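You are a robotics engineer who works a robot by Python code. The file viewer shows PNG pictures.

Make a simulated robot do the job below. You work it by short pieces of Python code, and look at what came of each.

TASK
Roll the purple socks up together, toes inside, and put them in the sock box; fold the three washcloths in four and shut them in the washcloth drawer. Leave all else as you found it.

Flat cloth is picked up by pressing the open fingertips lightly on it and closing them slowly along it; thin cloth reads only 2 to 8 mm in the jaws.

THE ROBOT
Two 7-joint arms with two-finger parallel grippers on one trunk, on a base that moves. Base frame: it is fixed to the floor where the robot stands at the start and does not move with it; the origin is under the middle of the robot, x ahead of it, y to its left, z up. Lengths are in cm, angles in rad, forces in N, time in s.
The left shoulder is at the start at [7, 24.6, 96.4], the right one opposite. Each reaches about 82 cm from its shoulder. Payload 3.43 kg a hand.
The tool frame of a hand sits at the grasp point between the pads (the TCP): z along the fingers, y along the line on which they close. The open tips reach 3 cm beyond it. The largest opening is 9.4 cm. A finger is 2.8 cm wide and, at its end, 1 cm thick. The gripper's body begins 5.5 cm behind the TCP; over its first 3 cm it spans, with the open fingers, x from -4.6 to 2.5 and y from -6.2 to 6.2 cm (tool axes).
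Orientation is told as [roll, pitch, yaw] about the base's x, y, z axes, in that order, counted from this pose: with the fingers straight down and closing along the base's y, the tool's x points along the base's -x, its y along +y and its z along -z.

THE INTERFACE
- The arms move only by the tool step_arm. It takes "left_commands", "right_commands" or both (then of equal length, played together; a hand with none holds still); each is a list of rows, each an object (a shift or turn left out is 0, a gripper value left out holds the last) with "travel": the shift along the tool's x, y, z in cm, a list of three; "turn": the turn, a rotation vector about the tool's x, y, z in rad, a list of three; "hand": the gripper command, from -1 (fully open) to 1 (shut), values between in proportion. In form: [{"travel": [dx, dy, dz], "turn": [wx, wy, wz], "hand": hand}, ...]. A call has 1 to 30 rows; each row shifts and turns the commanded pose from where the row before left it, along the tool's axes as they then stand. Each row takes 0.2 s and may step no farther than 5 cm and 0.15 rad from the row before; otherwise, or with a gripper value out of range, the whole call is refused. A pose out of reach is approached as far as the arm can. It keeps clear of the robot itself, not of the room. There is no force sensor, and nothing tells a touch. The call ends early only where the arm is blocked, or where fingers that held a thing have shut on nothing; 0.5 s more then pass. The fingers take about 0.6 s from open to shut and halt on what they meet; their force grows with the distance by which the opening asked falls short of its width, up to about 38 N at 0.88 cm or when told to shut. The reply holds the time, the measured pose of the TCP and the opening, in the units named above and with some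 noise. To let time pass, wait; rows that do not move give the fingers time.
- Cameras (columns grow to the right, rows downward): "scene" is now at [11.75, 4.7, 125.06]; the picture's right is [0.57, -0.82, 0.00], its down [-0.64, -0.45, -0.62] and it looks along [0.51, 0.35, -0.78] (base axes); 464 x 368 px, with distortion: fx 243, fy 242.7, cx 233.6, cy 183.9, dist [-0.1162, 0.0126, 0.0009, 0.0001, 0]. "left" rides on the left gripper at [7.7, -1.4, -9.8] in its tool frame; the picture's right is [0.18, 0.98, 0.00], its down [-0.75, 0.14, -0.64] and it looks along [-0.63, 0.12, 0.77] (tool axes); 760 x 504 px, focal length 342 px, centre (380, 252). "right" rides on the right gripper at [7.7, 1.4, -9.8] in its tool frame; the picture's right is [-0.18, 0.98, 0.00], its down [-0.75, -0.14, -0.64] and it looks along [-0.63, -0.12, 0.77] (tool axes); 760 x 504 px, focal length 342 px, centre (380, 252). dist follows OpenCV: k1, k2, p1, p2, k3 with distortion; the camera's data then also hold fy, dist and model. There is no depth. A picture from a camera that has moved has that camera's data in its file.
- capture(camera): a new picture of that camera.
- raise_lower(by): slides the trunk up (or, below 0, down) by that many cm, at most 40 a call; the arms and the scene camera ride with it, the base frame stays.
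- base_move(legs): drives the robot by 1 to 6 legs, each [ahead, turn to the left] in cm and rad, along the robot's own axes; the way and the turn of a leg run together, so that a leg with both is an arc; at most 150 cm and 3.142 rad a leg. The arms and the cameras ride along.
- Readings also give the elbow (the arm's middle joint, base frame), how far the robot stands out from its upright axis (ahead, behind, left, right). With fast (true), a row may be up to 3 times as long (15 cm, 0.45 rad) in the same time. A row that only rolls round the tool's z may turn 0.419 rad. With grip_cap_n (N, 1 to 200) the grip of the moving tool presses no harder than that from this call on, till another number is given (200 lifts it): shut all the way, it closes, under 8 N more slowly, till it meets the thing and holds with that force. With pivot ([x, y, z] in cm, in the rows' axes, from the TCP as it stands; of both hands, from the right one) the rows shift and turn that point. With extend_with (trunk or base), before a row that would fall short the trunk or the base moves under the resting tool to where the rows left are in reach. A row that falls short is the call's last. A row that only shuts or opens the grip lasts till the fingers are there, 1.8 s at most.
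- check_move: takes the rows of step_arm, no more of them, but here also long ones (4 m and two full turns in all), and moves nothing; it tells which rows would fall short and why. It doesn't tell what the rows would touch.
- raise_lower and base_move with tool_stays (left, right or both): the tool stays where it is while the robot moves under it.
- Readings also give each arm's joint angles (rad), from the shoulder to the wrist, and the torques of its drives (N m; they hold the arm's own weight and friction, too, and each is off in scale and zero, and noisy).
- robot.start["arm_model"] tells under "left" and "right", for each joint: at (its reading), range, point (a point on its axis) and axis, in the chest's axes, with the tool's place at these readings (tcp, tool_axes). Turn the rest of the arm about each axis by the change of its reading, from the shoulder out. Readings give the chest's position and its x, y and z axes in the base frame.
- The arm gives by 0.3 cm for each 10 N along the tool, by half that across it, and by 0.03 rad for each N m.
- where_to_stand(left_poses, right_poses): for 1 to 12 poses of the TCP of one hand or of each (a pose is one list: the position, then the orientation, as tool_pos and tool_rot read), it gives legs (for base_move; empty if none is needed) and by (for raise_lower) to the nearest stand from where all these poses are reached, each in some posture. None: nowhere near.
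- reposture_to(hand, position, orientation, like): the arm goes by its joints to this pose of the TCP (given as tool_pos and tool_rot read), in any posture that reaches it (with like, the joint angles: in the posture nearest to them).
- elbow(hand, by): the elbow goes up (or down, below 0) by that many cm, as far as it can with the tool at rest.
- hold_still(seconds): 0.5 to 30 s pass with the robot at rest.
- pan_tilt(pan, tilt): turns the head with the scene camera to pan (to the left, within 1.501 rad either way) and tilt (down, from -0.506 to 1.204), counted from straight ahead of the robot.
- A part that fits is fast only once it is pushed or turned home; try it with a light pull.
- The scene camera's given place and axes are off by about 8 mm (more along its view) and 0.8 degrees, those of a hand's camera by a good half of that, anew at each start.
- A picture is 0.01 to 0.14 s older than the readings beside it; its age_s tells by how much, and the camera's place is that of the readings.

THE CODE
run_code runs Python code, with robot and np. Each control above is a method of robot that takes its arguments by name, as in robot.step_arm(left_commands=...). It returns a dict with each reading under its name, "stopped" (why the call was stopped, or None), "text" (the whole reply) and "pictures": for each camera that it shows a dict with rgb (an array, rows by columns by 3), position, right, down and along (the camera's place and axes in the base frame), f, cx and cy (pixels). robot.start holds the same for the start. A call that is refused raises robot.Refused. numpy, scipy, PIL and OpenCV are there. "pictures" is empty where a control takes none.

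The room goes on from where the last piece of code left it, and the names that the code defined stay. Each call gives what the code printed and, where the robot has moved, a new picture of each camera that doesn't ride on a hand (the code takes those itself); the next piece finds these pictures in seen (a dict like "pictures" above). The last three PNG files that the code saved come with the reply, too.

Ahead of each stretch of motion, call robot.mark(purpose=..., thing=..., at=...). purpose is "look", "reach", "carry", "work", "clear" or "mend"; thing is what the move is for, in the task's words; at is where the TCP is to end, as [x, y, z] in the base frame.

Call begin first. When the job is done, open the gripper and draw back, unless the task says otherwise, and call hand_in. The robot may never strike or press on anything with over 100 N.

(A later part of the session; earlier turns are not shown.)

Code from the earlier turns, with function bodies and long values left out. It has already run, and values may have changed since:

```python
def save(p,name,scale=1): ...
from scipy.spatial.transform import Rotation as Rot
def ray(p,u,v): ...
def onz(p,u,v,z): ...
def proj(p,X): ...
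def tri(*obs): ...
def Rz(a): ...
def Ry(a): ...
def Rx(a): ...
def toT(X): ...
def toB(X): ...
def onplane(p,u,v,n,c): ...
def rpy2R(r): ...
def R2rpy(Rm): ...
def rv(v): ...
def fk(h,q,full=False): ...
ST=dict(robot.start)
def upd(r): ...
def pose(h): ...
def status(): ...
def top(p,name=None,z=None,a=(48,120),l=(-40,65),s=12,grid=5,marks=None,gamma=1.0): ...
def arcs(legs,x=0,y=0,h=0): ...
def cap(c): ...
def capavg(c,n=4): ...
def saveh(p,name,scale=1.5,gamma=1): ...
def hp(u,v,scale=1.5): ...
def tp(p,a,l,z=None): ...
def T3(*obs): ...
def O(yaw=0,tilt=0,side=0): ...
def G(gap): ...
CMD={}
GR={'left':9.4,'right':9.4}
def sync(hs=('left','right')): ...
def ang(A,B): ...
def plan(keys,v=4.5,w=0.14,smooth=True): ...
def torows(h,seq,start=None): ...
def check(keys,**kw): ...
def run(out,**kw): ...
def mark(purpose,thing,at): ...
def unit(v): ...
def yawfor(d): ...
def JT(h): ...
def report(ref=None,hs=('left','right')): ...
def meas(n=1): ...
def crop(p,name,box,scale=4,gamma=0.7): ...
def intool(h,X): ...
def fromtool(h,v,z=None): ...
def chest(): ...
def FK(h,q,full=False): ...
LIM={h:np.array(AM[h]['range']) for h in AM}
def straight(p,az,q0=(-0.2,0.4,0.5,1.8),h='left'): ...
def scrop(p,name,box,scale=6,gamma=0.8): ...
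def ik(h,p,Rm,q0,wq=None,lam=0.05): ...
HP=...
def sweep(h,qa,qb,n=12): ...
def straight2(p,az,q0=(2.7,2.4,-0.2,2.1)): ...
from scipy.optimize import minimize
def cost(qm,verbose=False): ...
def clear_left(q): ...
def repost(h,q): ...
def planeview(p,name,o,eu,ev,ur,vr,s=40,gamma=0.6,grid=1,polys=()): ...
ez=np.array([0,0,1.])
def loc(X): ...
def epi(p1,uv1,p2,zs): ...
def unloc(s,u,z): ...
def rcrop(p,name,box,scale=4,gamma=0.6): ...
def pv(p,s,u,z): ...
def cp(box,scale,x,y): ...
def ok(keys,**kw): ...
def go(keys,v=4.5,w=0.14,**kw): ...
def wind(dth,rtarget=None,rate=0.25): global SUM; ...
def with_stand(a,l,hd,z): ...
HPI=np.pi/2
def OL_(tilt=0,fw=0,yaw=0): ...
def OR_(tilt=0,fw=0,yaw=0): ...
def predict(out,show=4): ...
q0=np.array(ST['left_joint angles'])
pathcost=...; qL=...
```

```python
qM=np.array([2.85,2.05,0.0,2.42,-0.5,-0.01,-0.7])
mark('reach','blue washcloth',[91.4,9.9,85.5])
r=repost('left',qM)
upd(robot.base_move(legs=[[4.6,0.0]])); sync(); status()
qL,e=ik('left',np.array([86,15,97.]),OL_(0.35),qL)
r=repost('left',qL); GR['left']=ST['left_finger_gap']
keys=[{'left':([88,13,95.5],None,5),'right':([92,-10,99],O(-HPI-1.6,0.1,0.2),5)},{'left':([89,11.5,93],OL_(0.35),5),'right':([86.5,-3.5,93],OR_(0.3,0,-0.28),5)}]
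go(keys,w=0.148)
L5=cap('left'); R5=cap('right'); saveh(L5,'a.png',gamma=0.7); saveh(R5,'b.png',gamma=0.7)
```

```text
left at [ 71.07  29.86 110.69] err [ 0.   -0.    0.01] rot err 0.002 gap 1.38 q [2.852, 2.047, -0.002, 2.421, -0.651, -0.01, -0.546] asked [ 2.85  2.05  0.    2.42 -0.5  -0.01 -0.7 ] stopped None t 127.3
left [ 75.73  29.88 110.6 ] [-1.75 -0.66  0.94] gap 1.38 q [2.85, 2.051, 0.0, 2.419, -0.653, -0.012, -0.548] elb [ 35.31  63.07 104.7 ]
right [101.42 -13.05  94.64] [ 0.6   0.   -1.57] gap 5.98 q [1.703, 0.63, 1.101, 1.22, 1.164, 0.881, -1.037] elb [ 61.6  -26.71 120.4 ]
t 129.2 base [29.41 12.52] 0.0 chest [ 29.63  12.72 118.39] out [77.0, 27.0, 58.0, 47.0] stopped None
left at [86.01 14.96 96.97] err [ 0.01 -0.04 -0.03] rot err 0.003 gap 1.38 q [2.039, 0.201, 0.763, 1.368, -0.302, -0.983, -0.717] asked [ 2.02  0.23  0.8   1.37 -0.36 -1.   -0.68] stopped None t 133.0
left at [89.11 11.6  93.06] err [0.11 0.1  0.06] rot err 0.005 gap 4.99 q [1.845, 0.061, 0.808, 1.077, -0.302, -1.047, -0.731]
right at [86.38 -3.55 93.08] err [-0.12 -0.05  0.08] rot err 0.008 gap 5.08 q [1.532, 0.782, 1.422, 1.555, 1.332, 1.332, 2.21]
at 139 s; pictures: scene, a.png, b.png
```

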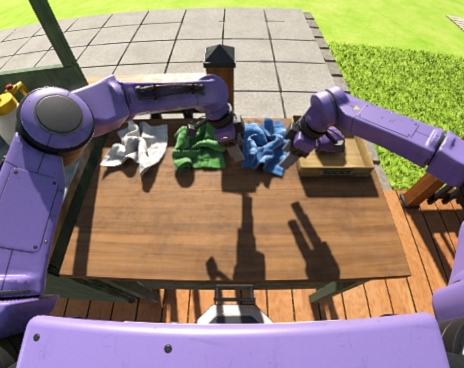

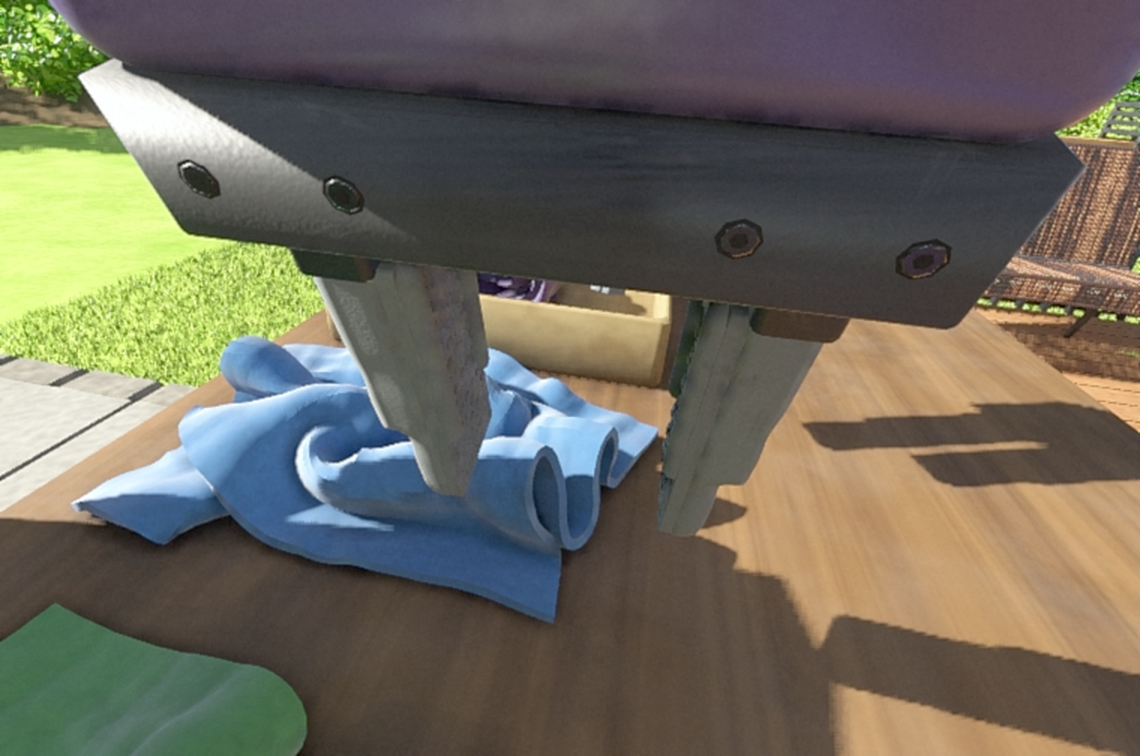

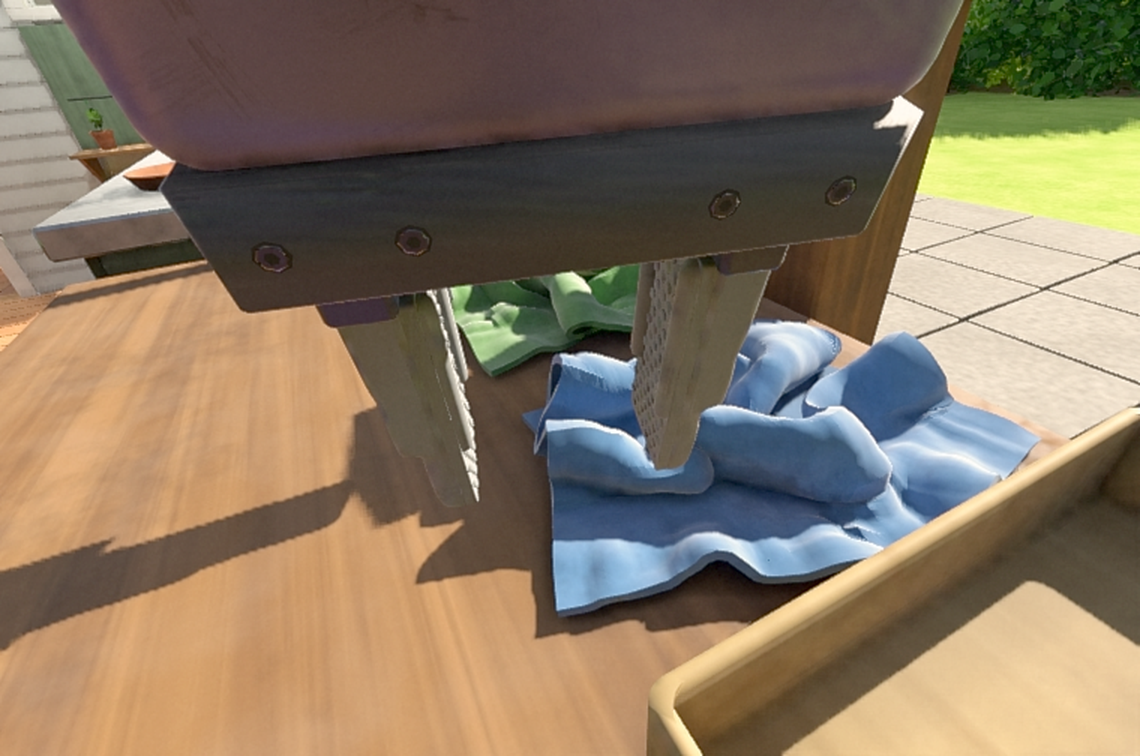

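```python
print('NR',T3((L5,*hp(657,428)),(R5,*hp(556,610))))
print('NL',T3((L5,*hp(554,620)),(R5,*hp(522,414))), toT(onz(L5,*hp(554,620),82.3)))
print('loop top',T3((L5,*hp(548,443)),(R5,*hp(553,356))))
print('green NR',toT(onz(R5,*hp(494,375),82.4)))
print('FL',toT(onz(L5,*hp(73,506),83)),'FR',toT(onz(R5,*hp(1040,437),82.5)))
top(L5,'a.png',z=82.4,a=(82,112),l=(-6,16),s=34,grid=1,gamma=0.7); top(R5,'b.png',z=82.9,a=(82,112),l=(-10,12),s=34,grid=1,gamma=0.7);
```

```text
NR (array([85.81, -2.37, 82.77]), [0.08, 0.08])
NL (array([89.33, 10.21, 82.2 ]), [0.01, 0.01]) [89.31 10.29 82.3 ]
loop top (array([90.37,  6.82, 87.63]), [0.17, 0.17])
green NR [89.25 14.84 82.4 ]
FL [109.84  10.    83.  ] FR [111.16  -5.14  82.5 ]
at 139 s; pictures: a.png, b.png
```

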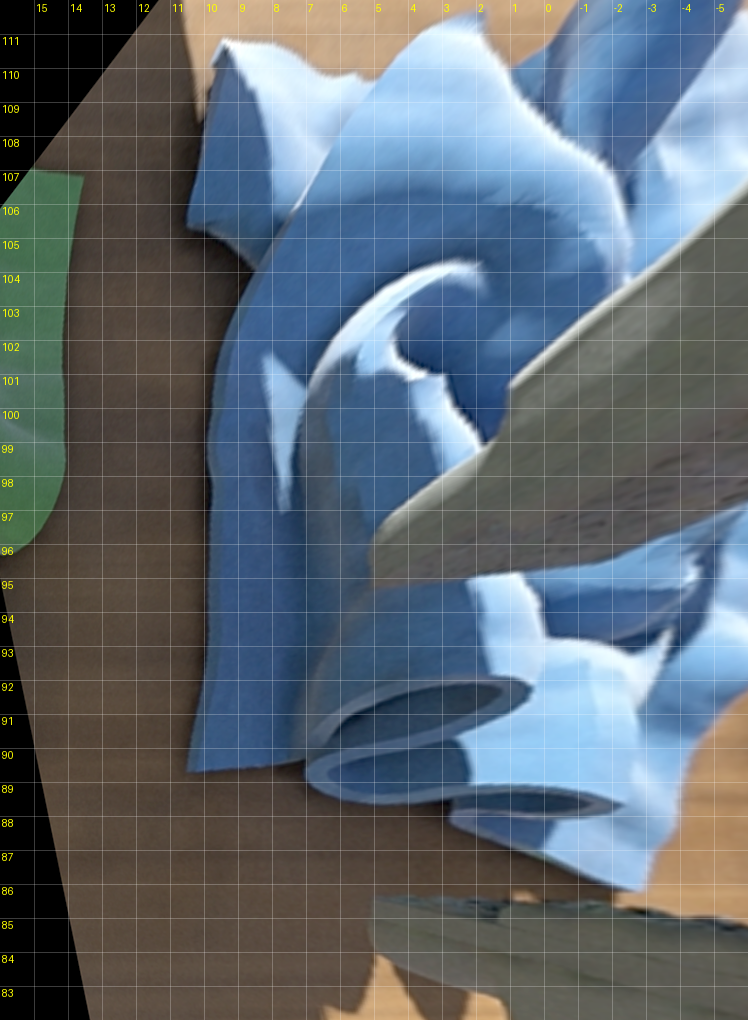

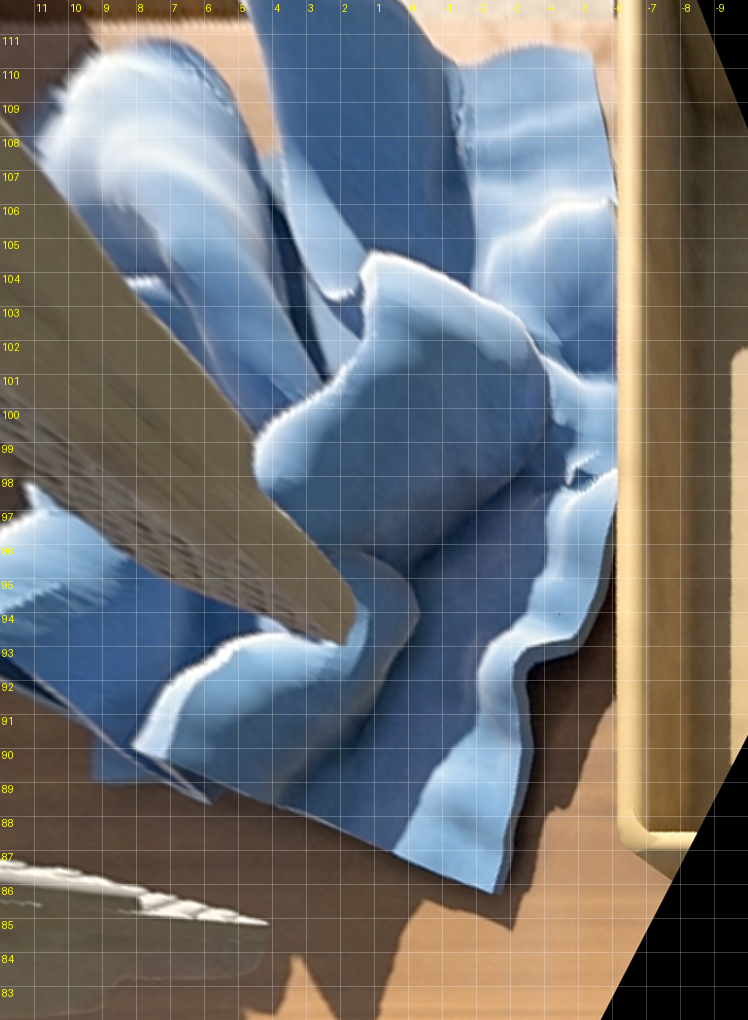

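```python
gL=np.array([91.9,9.5,85.3]); gR=np.array([88.55,-2.3,85.3]); oL=OL_(0.3); oR=OR_(0.3,0,-0.28)
keys=[{'left':(gL-4*oL[:,2],oL,4.0),'right':(gR-4*oR[:,2],oR,4.0),'n':3},{'left':(gL-1*oL[:,2],),'right':(gR-1*oR[:,2],),'n':2},{'left':(gL,),'right':(gR,),'n':2}]
go(keys)
L5=cap('left'); R5=cap('right'); saveh(L5,'a.png',gamma=0.7); saveh(R5,'b.png',gamma=0.7)
```

```text
left at [91.92  9.6  85.42] err [0.02 0.1  0.12] rot err 0.005 gap 3.98 q [1.538, -0.162, 0.784, 0.565, -0.269, -1.176, -0.808]
right at [88.44 -2.35 85.57] err [-0.11 -0.05  0.27] rot err 0.009 gap 3.98 q [1.395, 0.648, 1.407, 1.351, 1.344, 1.196, 2.178]
at 141 s; pictures: scene, a.png, b.png
```

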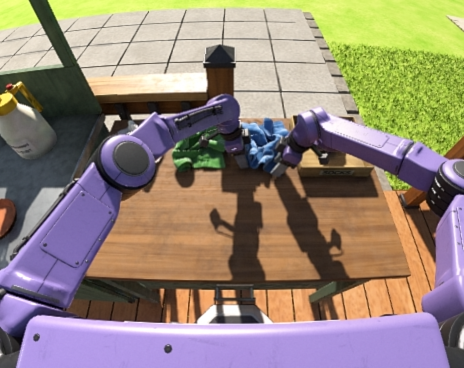

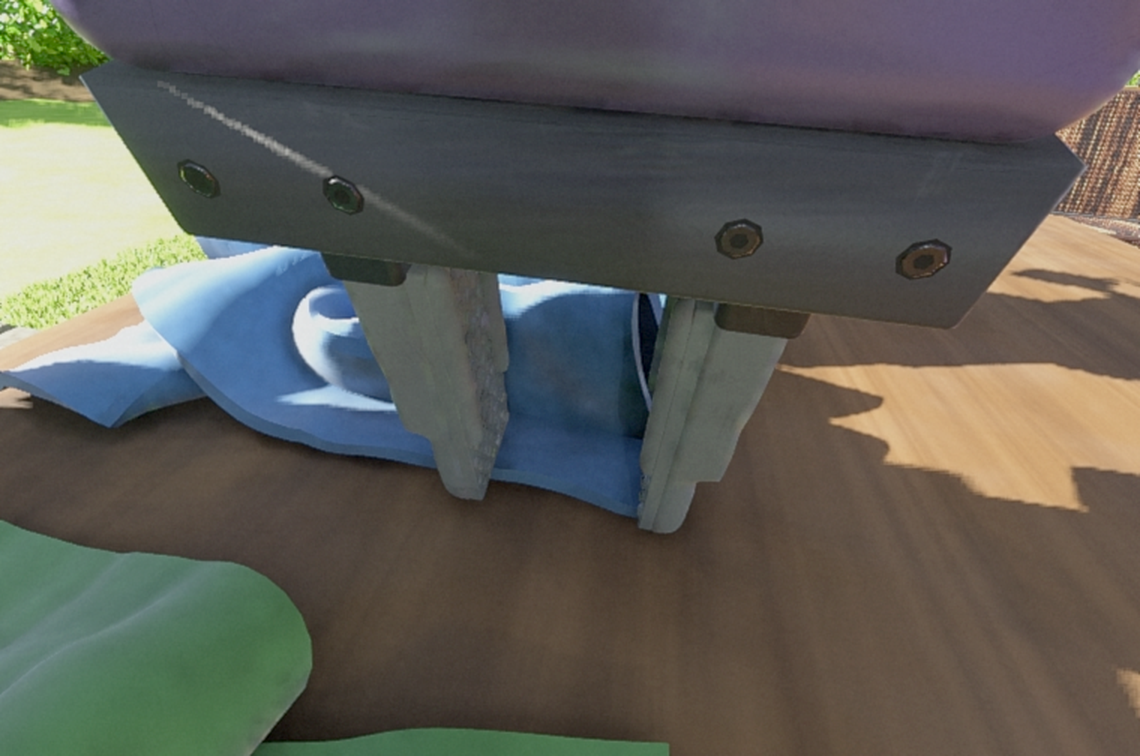

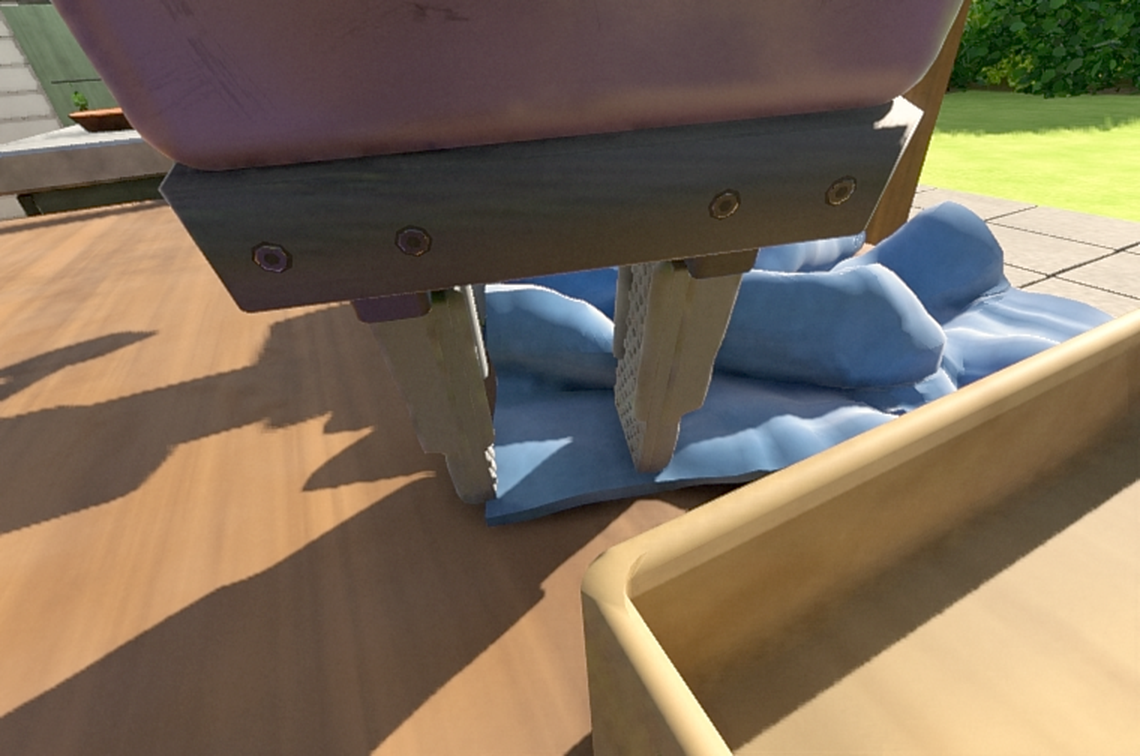

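```python
dR=Rz(-0.28)@np.array([1.,0,0])
go([{'left':(gL+[0,-0.2,-0.15],),'n':1},{'left':(gL+[1.0,-0.2,-0.15],None,0),'right':(gR+dR*1.0,None,0),'n':7},{'left':(),'n':1}])
L5=cap('left'); R5=cap('right'); saveh(L5,'a.png',gamma=0.7); saveh(R5,'b.png',gamma=0.7)
```

```text
left at [92.82  9.44 85.38] err [-0.08  0.14  0.23] rot err 0.004 gap 0.57 q [1.433, -0.251, 0.805, 0.305, -0.229, -1.311, -0.827]
right at [89.27 -2.54 85.61] err [-0.24  0.04  0.31] rot err 0.005 gap 0.39 q [1.395, 0.621, 1.41, 1.292, 1.367, 1.215, 2.133]
at 143 s; pictures: scene, a.png, b.png
```

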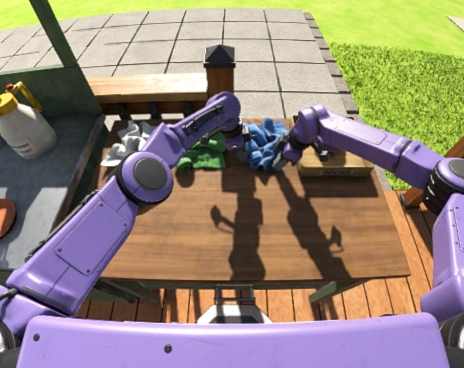

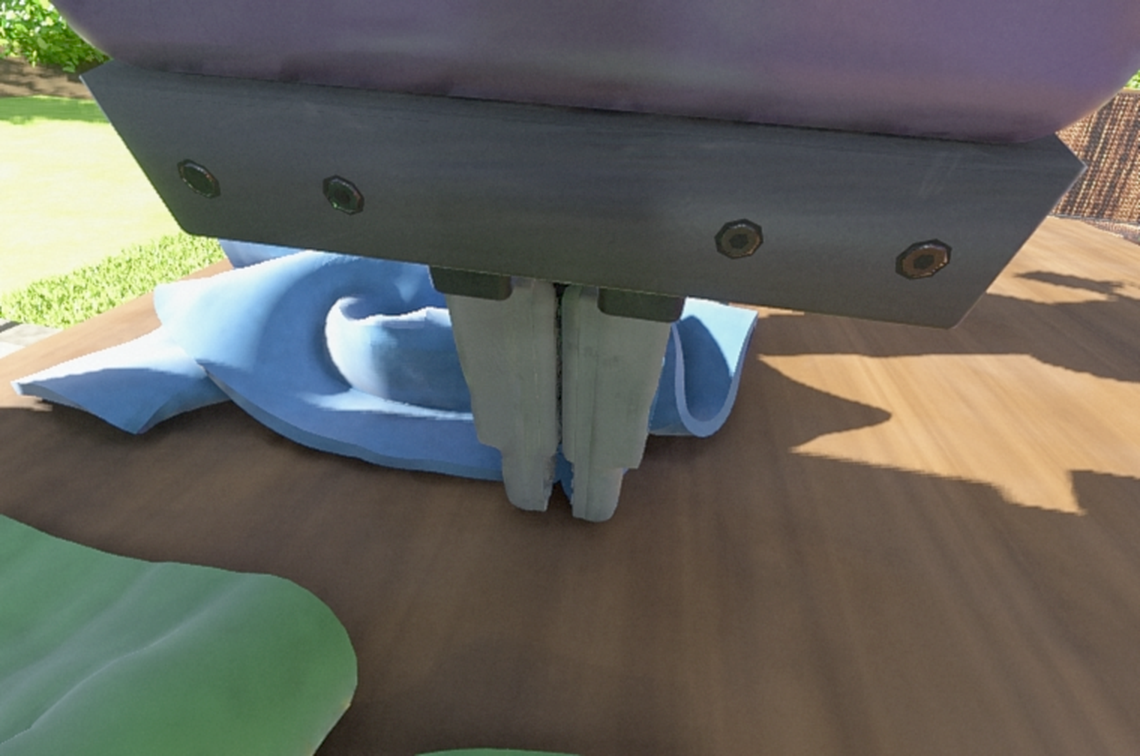

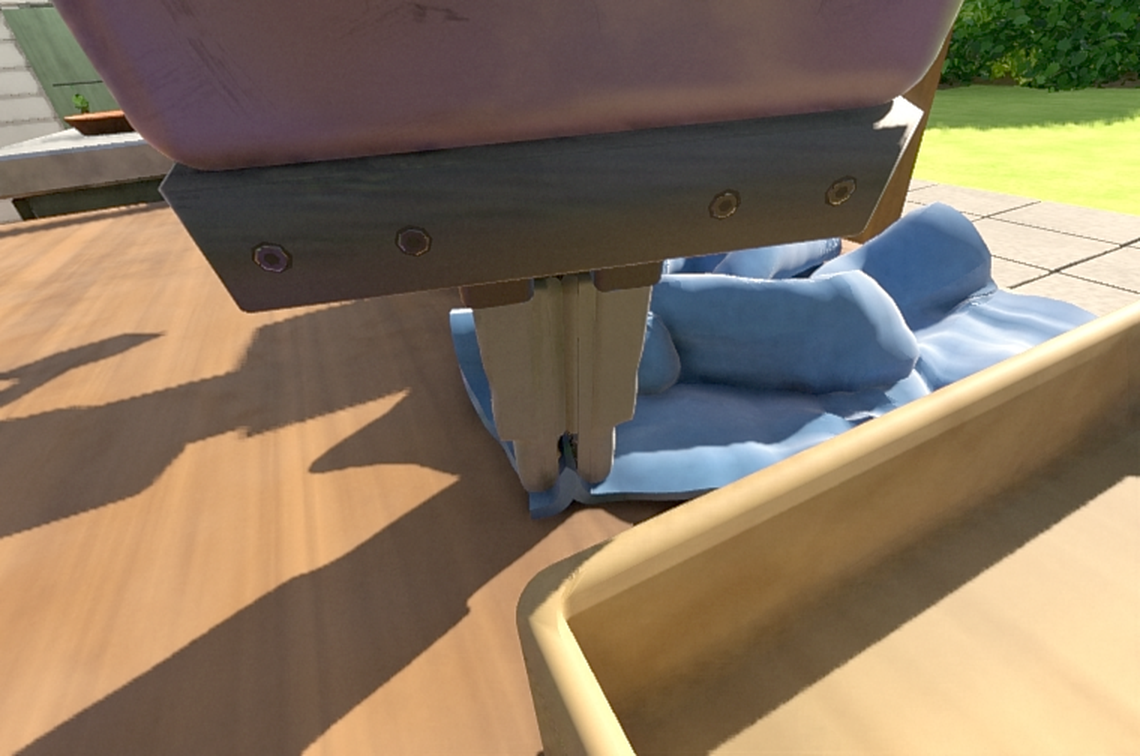

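```python
mark('work','blue washcloth',[80,10,116])
keys=[{'left':([90.5,10.5,90],),'right':([88.5,-3.5,90],),'v':2.5},{'left':([86,13,99],OL_(0.35)),'right':([86,-7,99],OR_(0.35,0,-0.1)),'v':3.5}]
go(keys)
L5=cap('left'); R5=cap('right'); saveh(L5,'a.png',gamma=0.7); saveh(R5,'b.png',gamma=0.7)
```

```text
left at [86.07 13.05 99.  ] err [0.07 0.05 0.  ] rot err 0.005 gap 0.37 q [2.051, 0.168, 0.803, 1.333, -0.286, -1.038, -0.661]
right at [85.91 -7.02 99.05] err [-0.09 -0.02  0.05] rot err 0.005 gap 0.39 q [1.642, 0.88, 1.436, 1.562, 1.447, 1.482, 1.876]
at 145 s; pictures: scene, a.png, b.png
```

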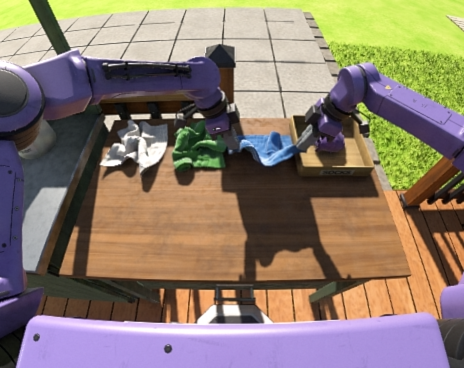

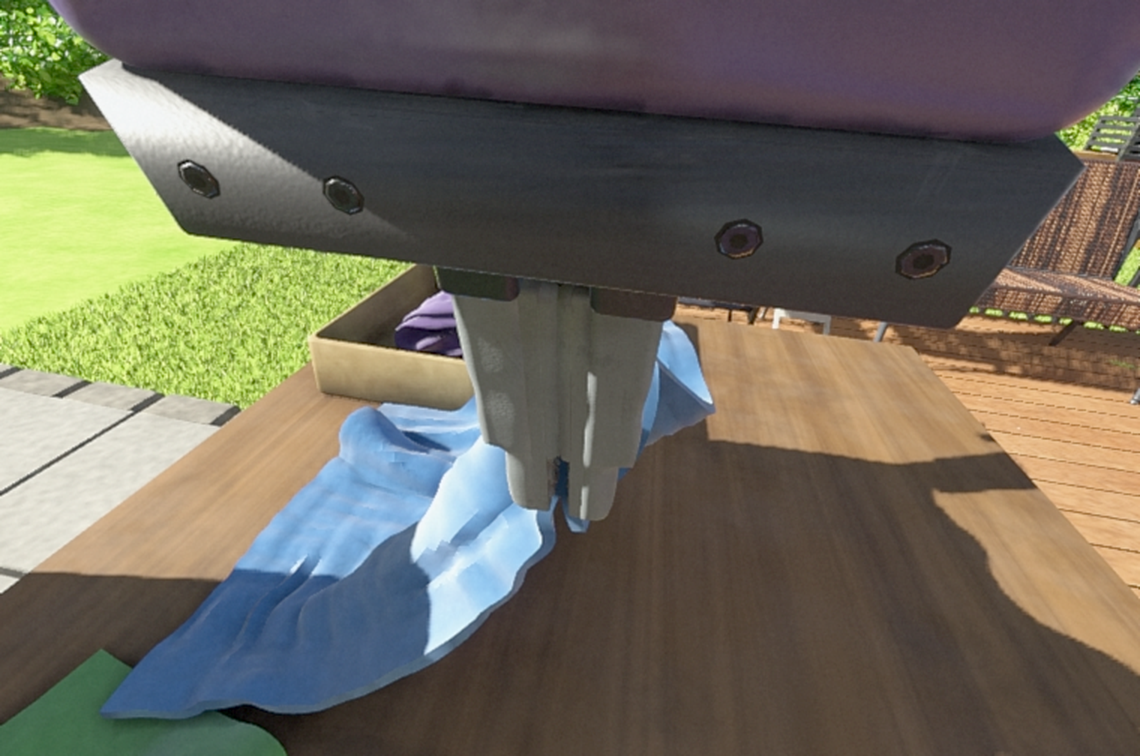

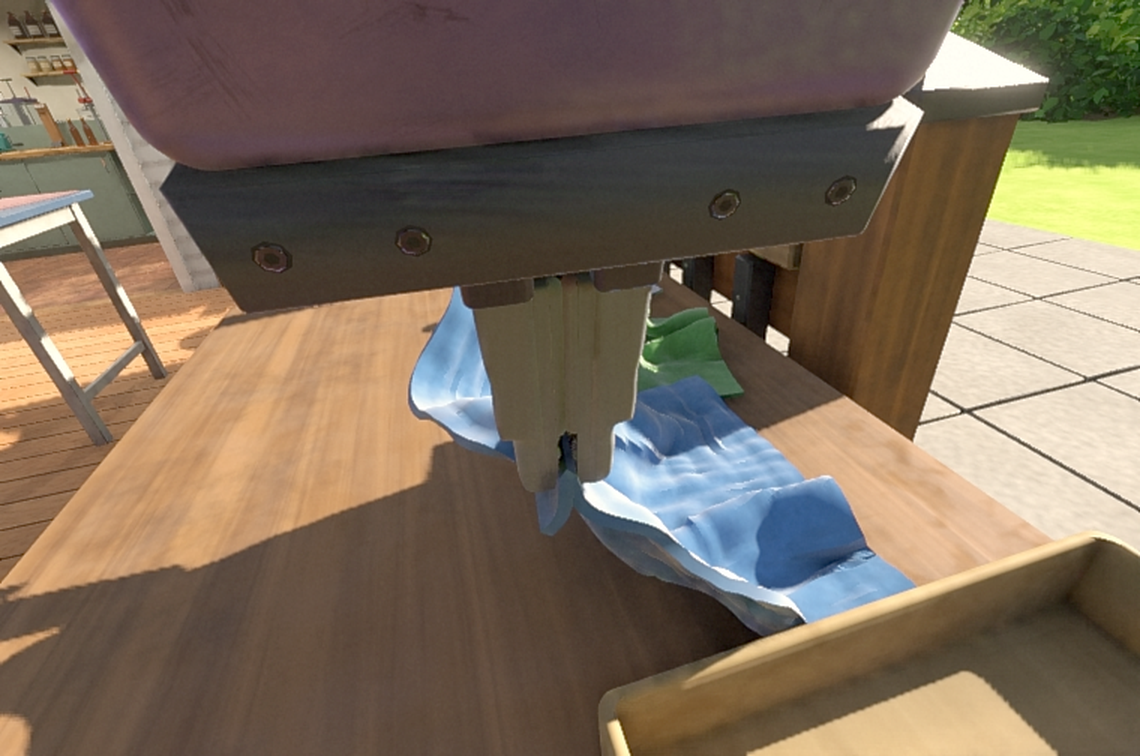

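```python
keys=[{'left':([84,12,109],),'right':([84,-11,109],OR_(0.35)),'v':4},{'left':([79,7,117],),'right':([79,-18,117],),'v':4}]
go(keys)
L5=cap('left'); R5=cap('right'); saveh(L5,'a.png',gamma=0.7); saveh(R5,'b.png',gamma=0.7); S5=capavg('scene'); scrop(S5,'c.png',(190,60,400,220),6)
```

```text
left at [ 79.1    7.06 117.  ] err [0.1  0.06 0.  ] rot err 0.005 gap 0.37 q [2.417, 0.117, 0.941, 1.4, -0.031, -1.318, -0.382]
right at [ 78.91 -18.05 117.03] err [-0.09 -0.05  0.03] rot err 0.006 gap 0.39 q [2.08, 1.157, 1.401, 1.632, 1.407, 2.072, 1.426]
at 149 s; pictures: scene, a.png, b.png, c.png
```

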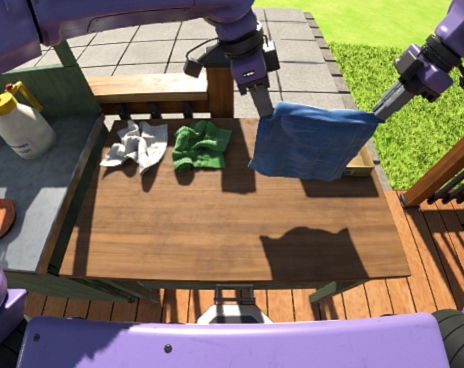

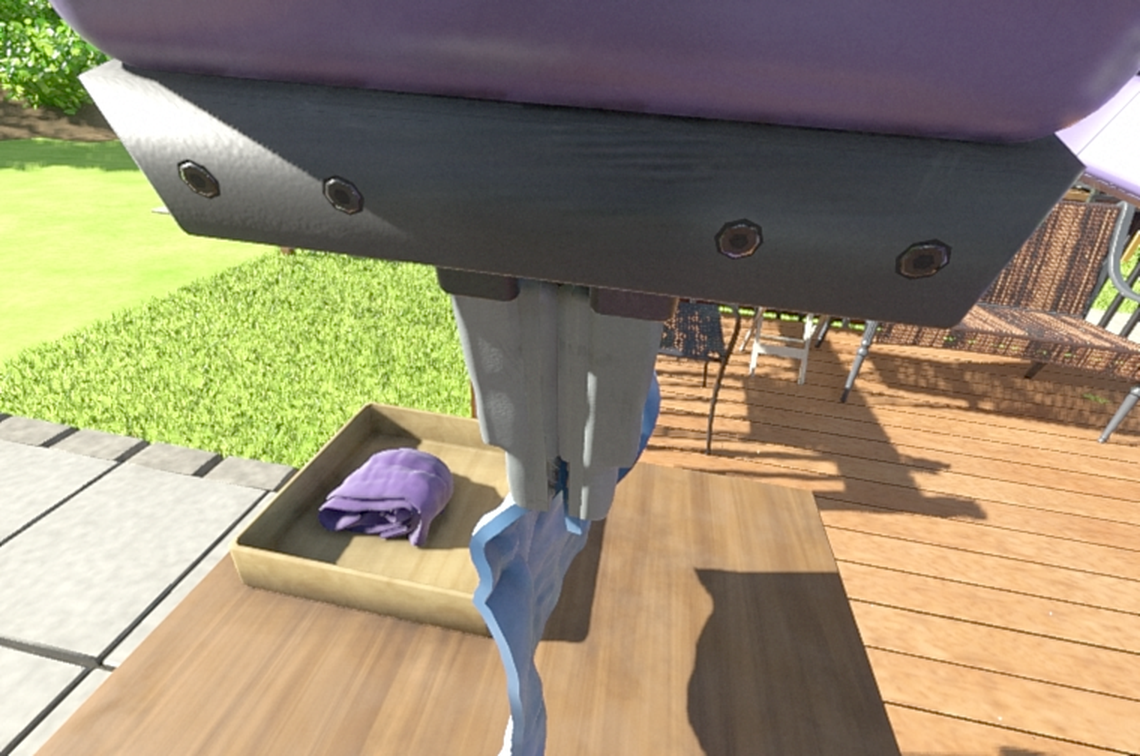

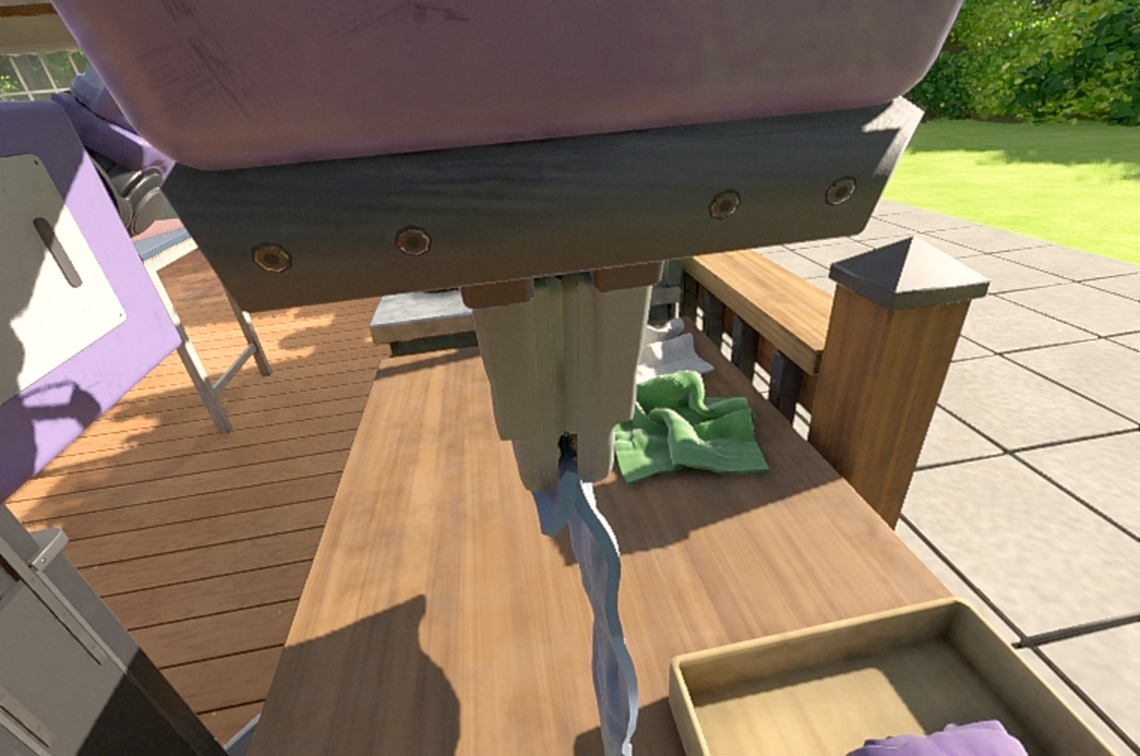

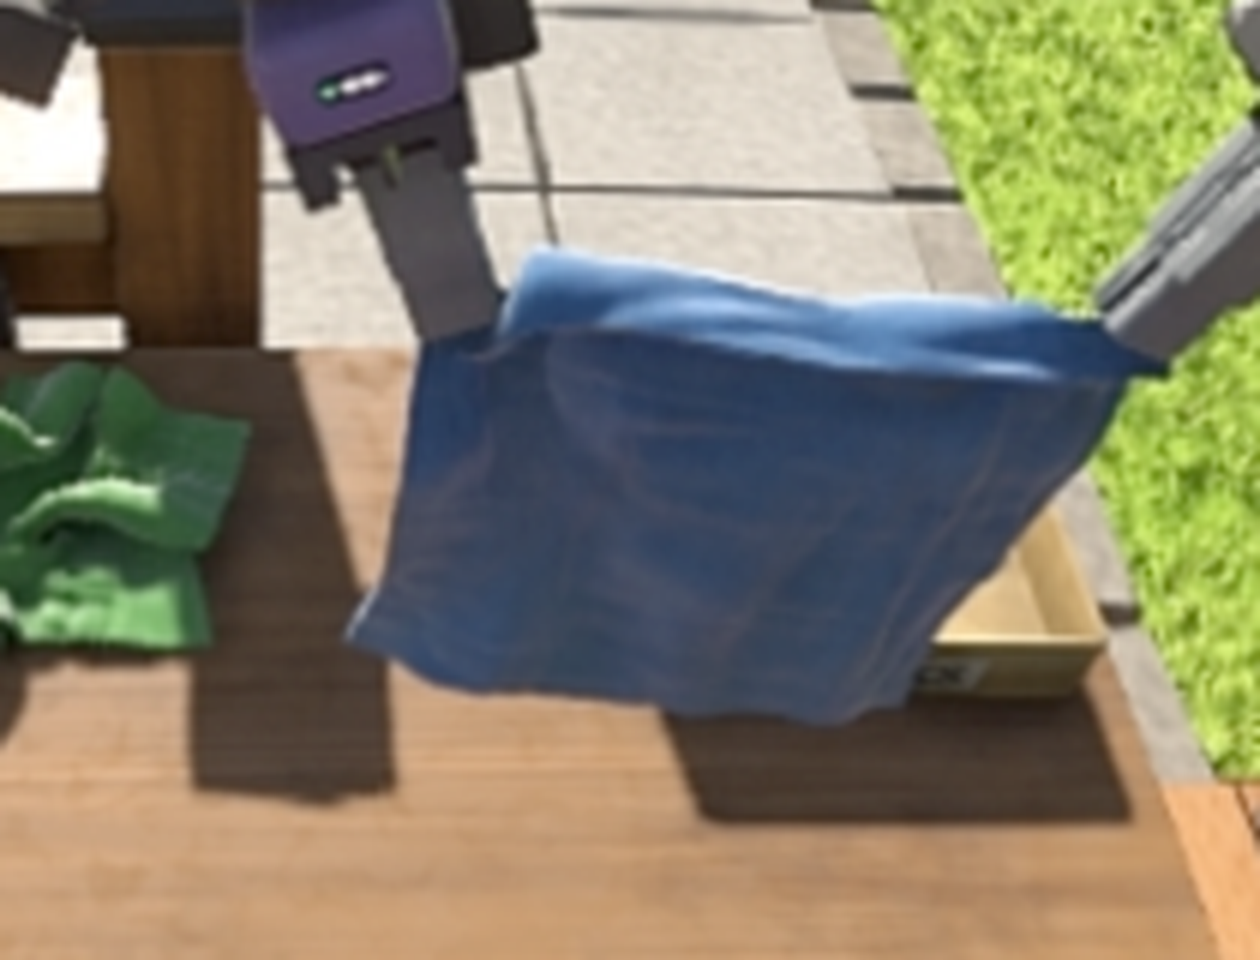

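```python
ea=np.array([1.,0,0]); el=np.array([0,1.,0])
planeview(S5,'a.png',np.array([79.3,0,0]),-el,ez,(-14,26),(80,124),s=24,gamma=0.7,grid=2)
for h in('left','right'):
    p,Rm=pose(h); tip=p+Rm@[0,0,3]; print(h,tip)
crop(L5,'b.png',(420,380,720,756),4,0.7); crop(R5,'c.png',(450,380,720,756),4,0.6)
```

```text
left [ 79.09   6.04 114.18]
right [ 78.89 -17.01 114.22]
at 149 s; pictures: a.png, b.png, c.png
```

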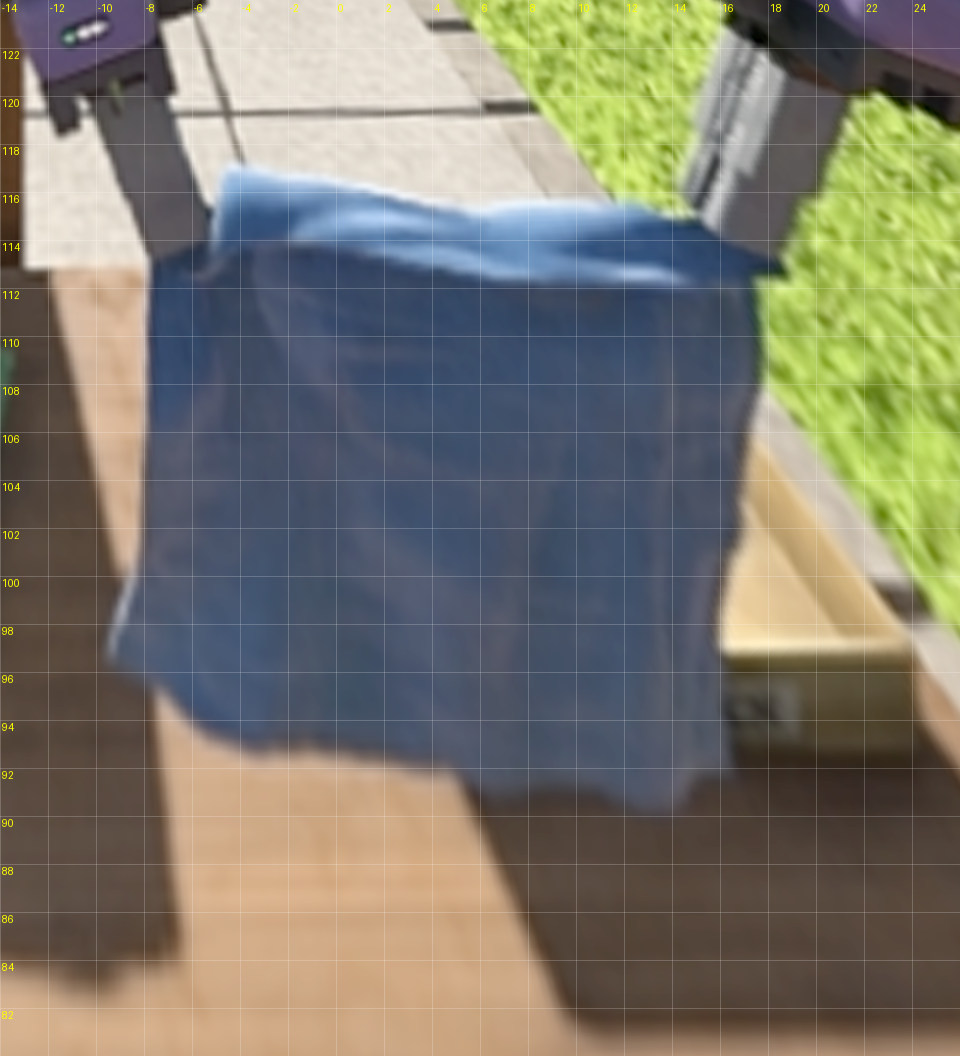

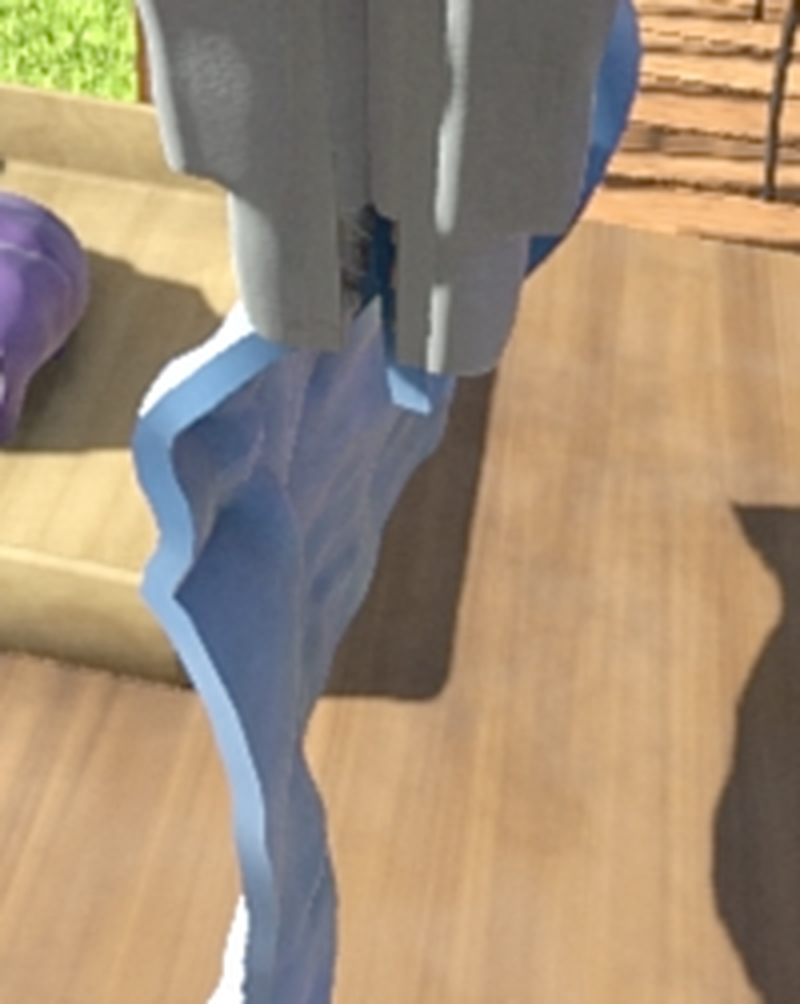

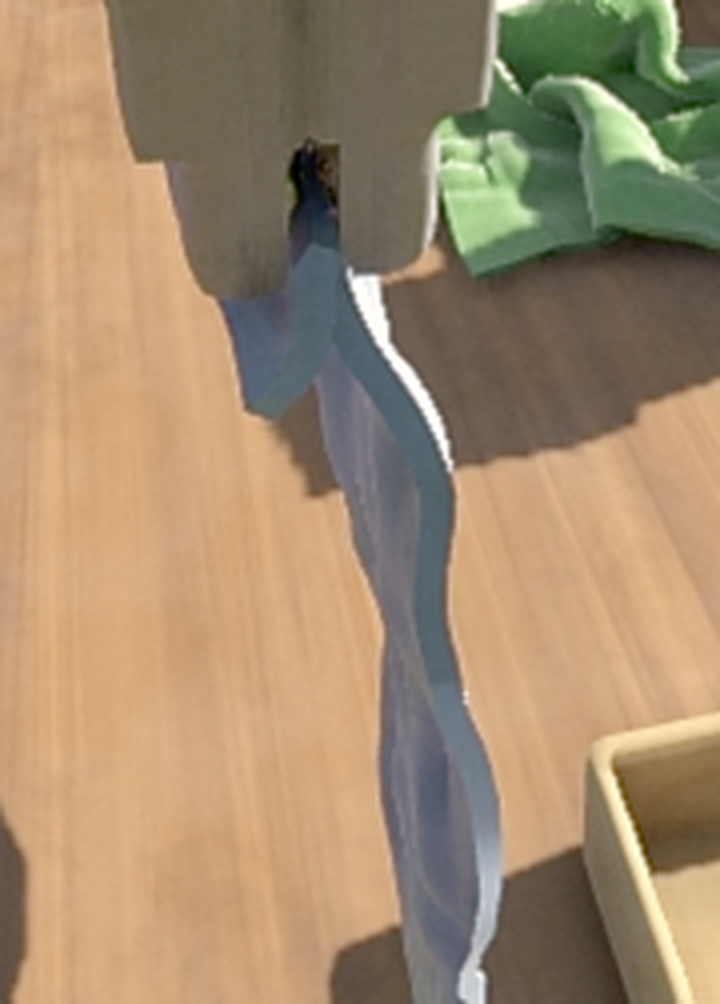

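```python
def both(a,z,lL,lR,fw=0,t=0.35,**k): return dict({'left':([a,lL,z],OL_(t,fw)),'right':([a,lR,z],OR_(t,fw))},**k)
lL,lR=-4.0,-29.3
keys=[both(81,112,lL+3,lR+3,v=4),both(81,108,lL,lR,v=3),both(78,105.5,lL,lR,v=2.5),both(72,101.5,lL,lR,v=2.5),both(64.5,95.5,lL,lR,v=2.5)]
mark('work','blue washcloth',[73,lL,86.5])
go(keys)
L5=cap('left'); R5=cap('right'); saveh(L5,'a.png',gamma=0.7); saveh(R5,'b.png',gamma=0.7); S5=capavg('scene'); _=top(S5,'c.png',z=82.3,a=(52,90),l=(-38,6),s=24,grid=2,gamma=0.8)
```

```text
left at [64.56 -3.95 95.56] err [0.06 0.05 0.06] rot err 0.004 gap 0.37 q [2.321, -0.291, 0.897, 1.733, -0.391, -0.524, -0.213]
right at [ 64.39 -29.28  95.52] err [-0.11  0.02  0.02] rot err 0.006 gap 0.39 q [1.81, 1.868, 1.225, 2.073, 1.276, 1.719, 1.236]
at 152 s; pictures: scene, a.png, b.png, c.png
```

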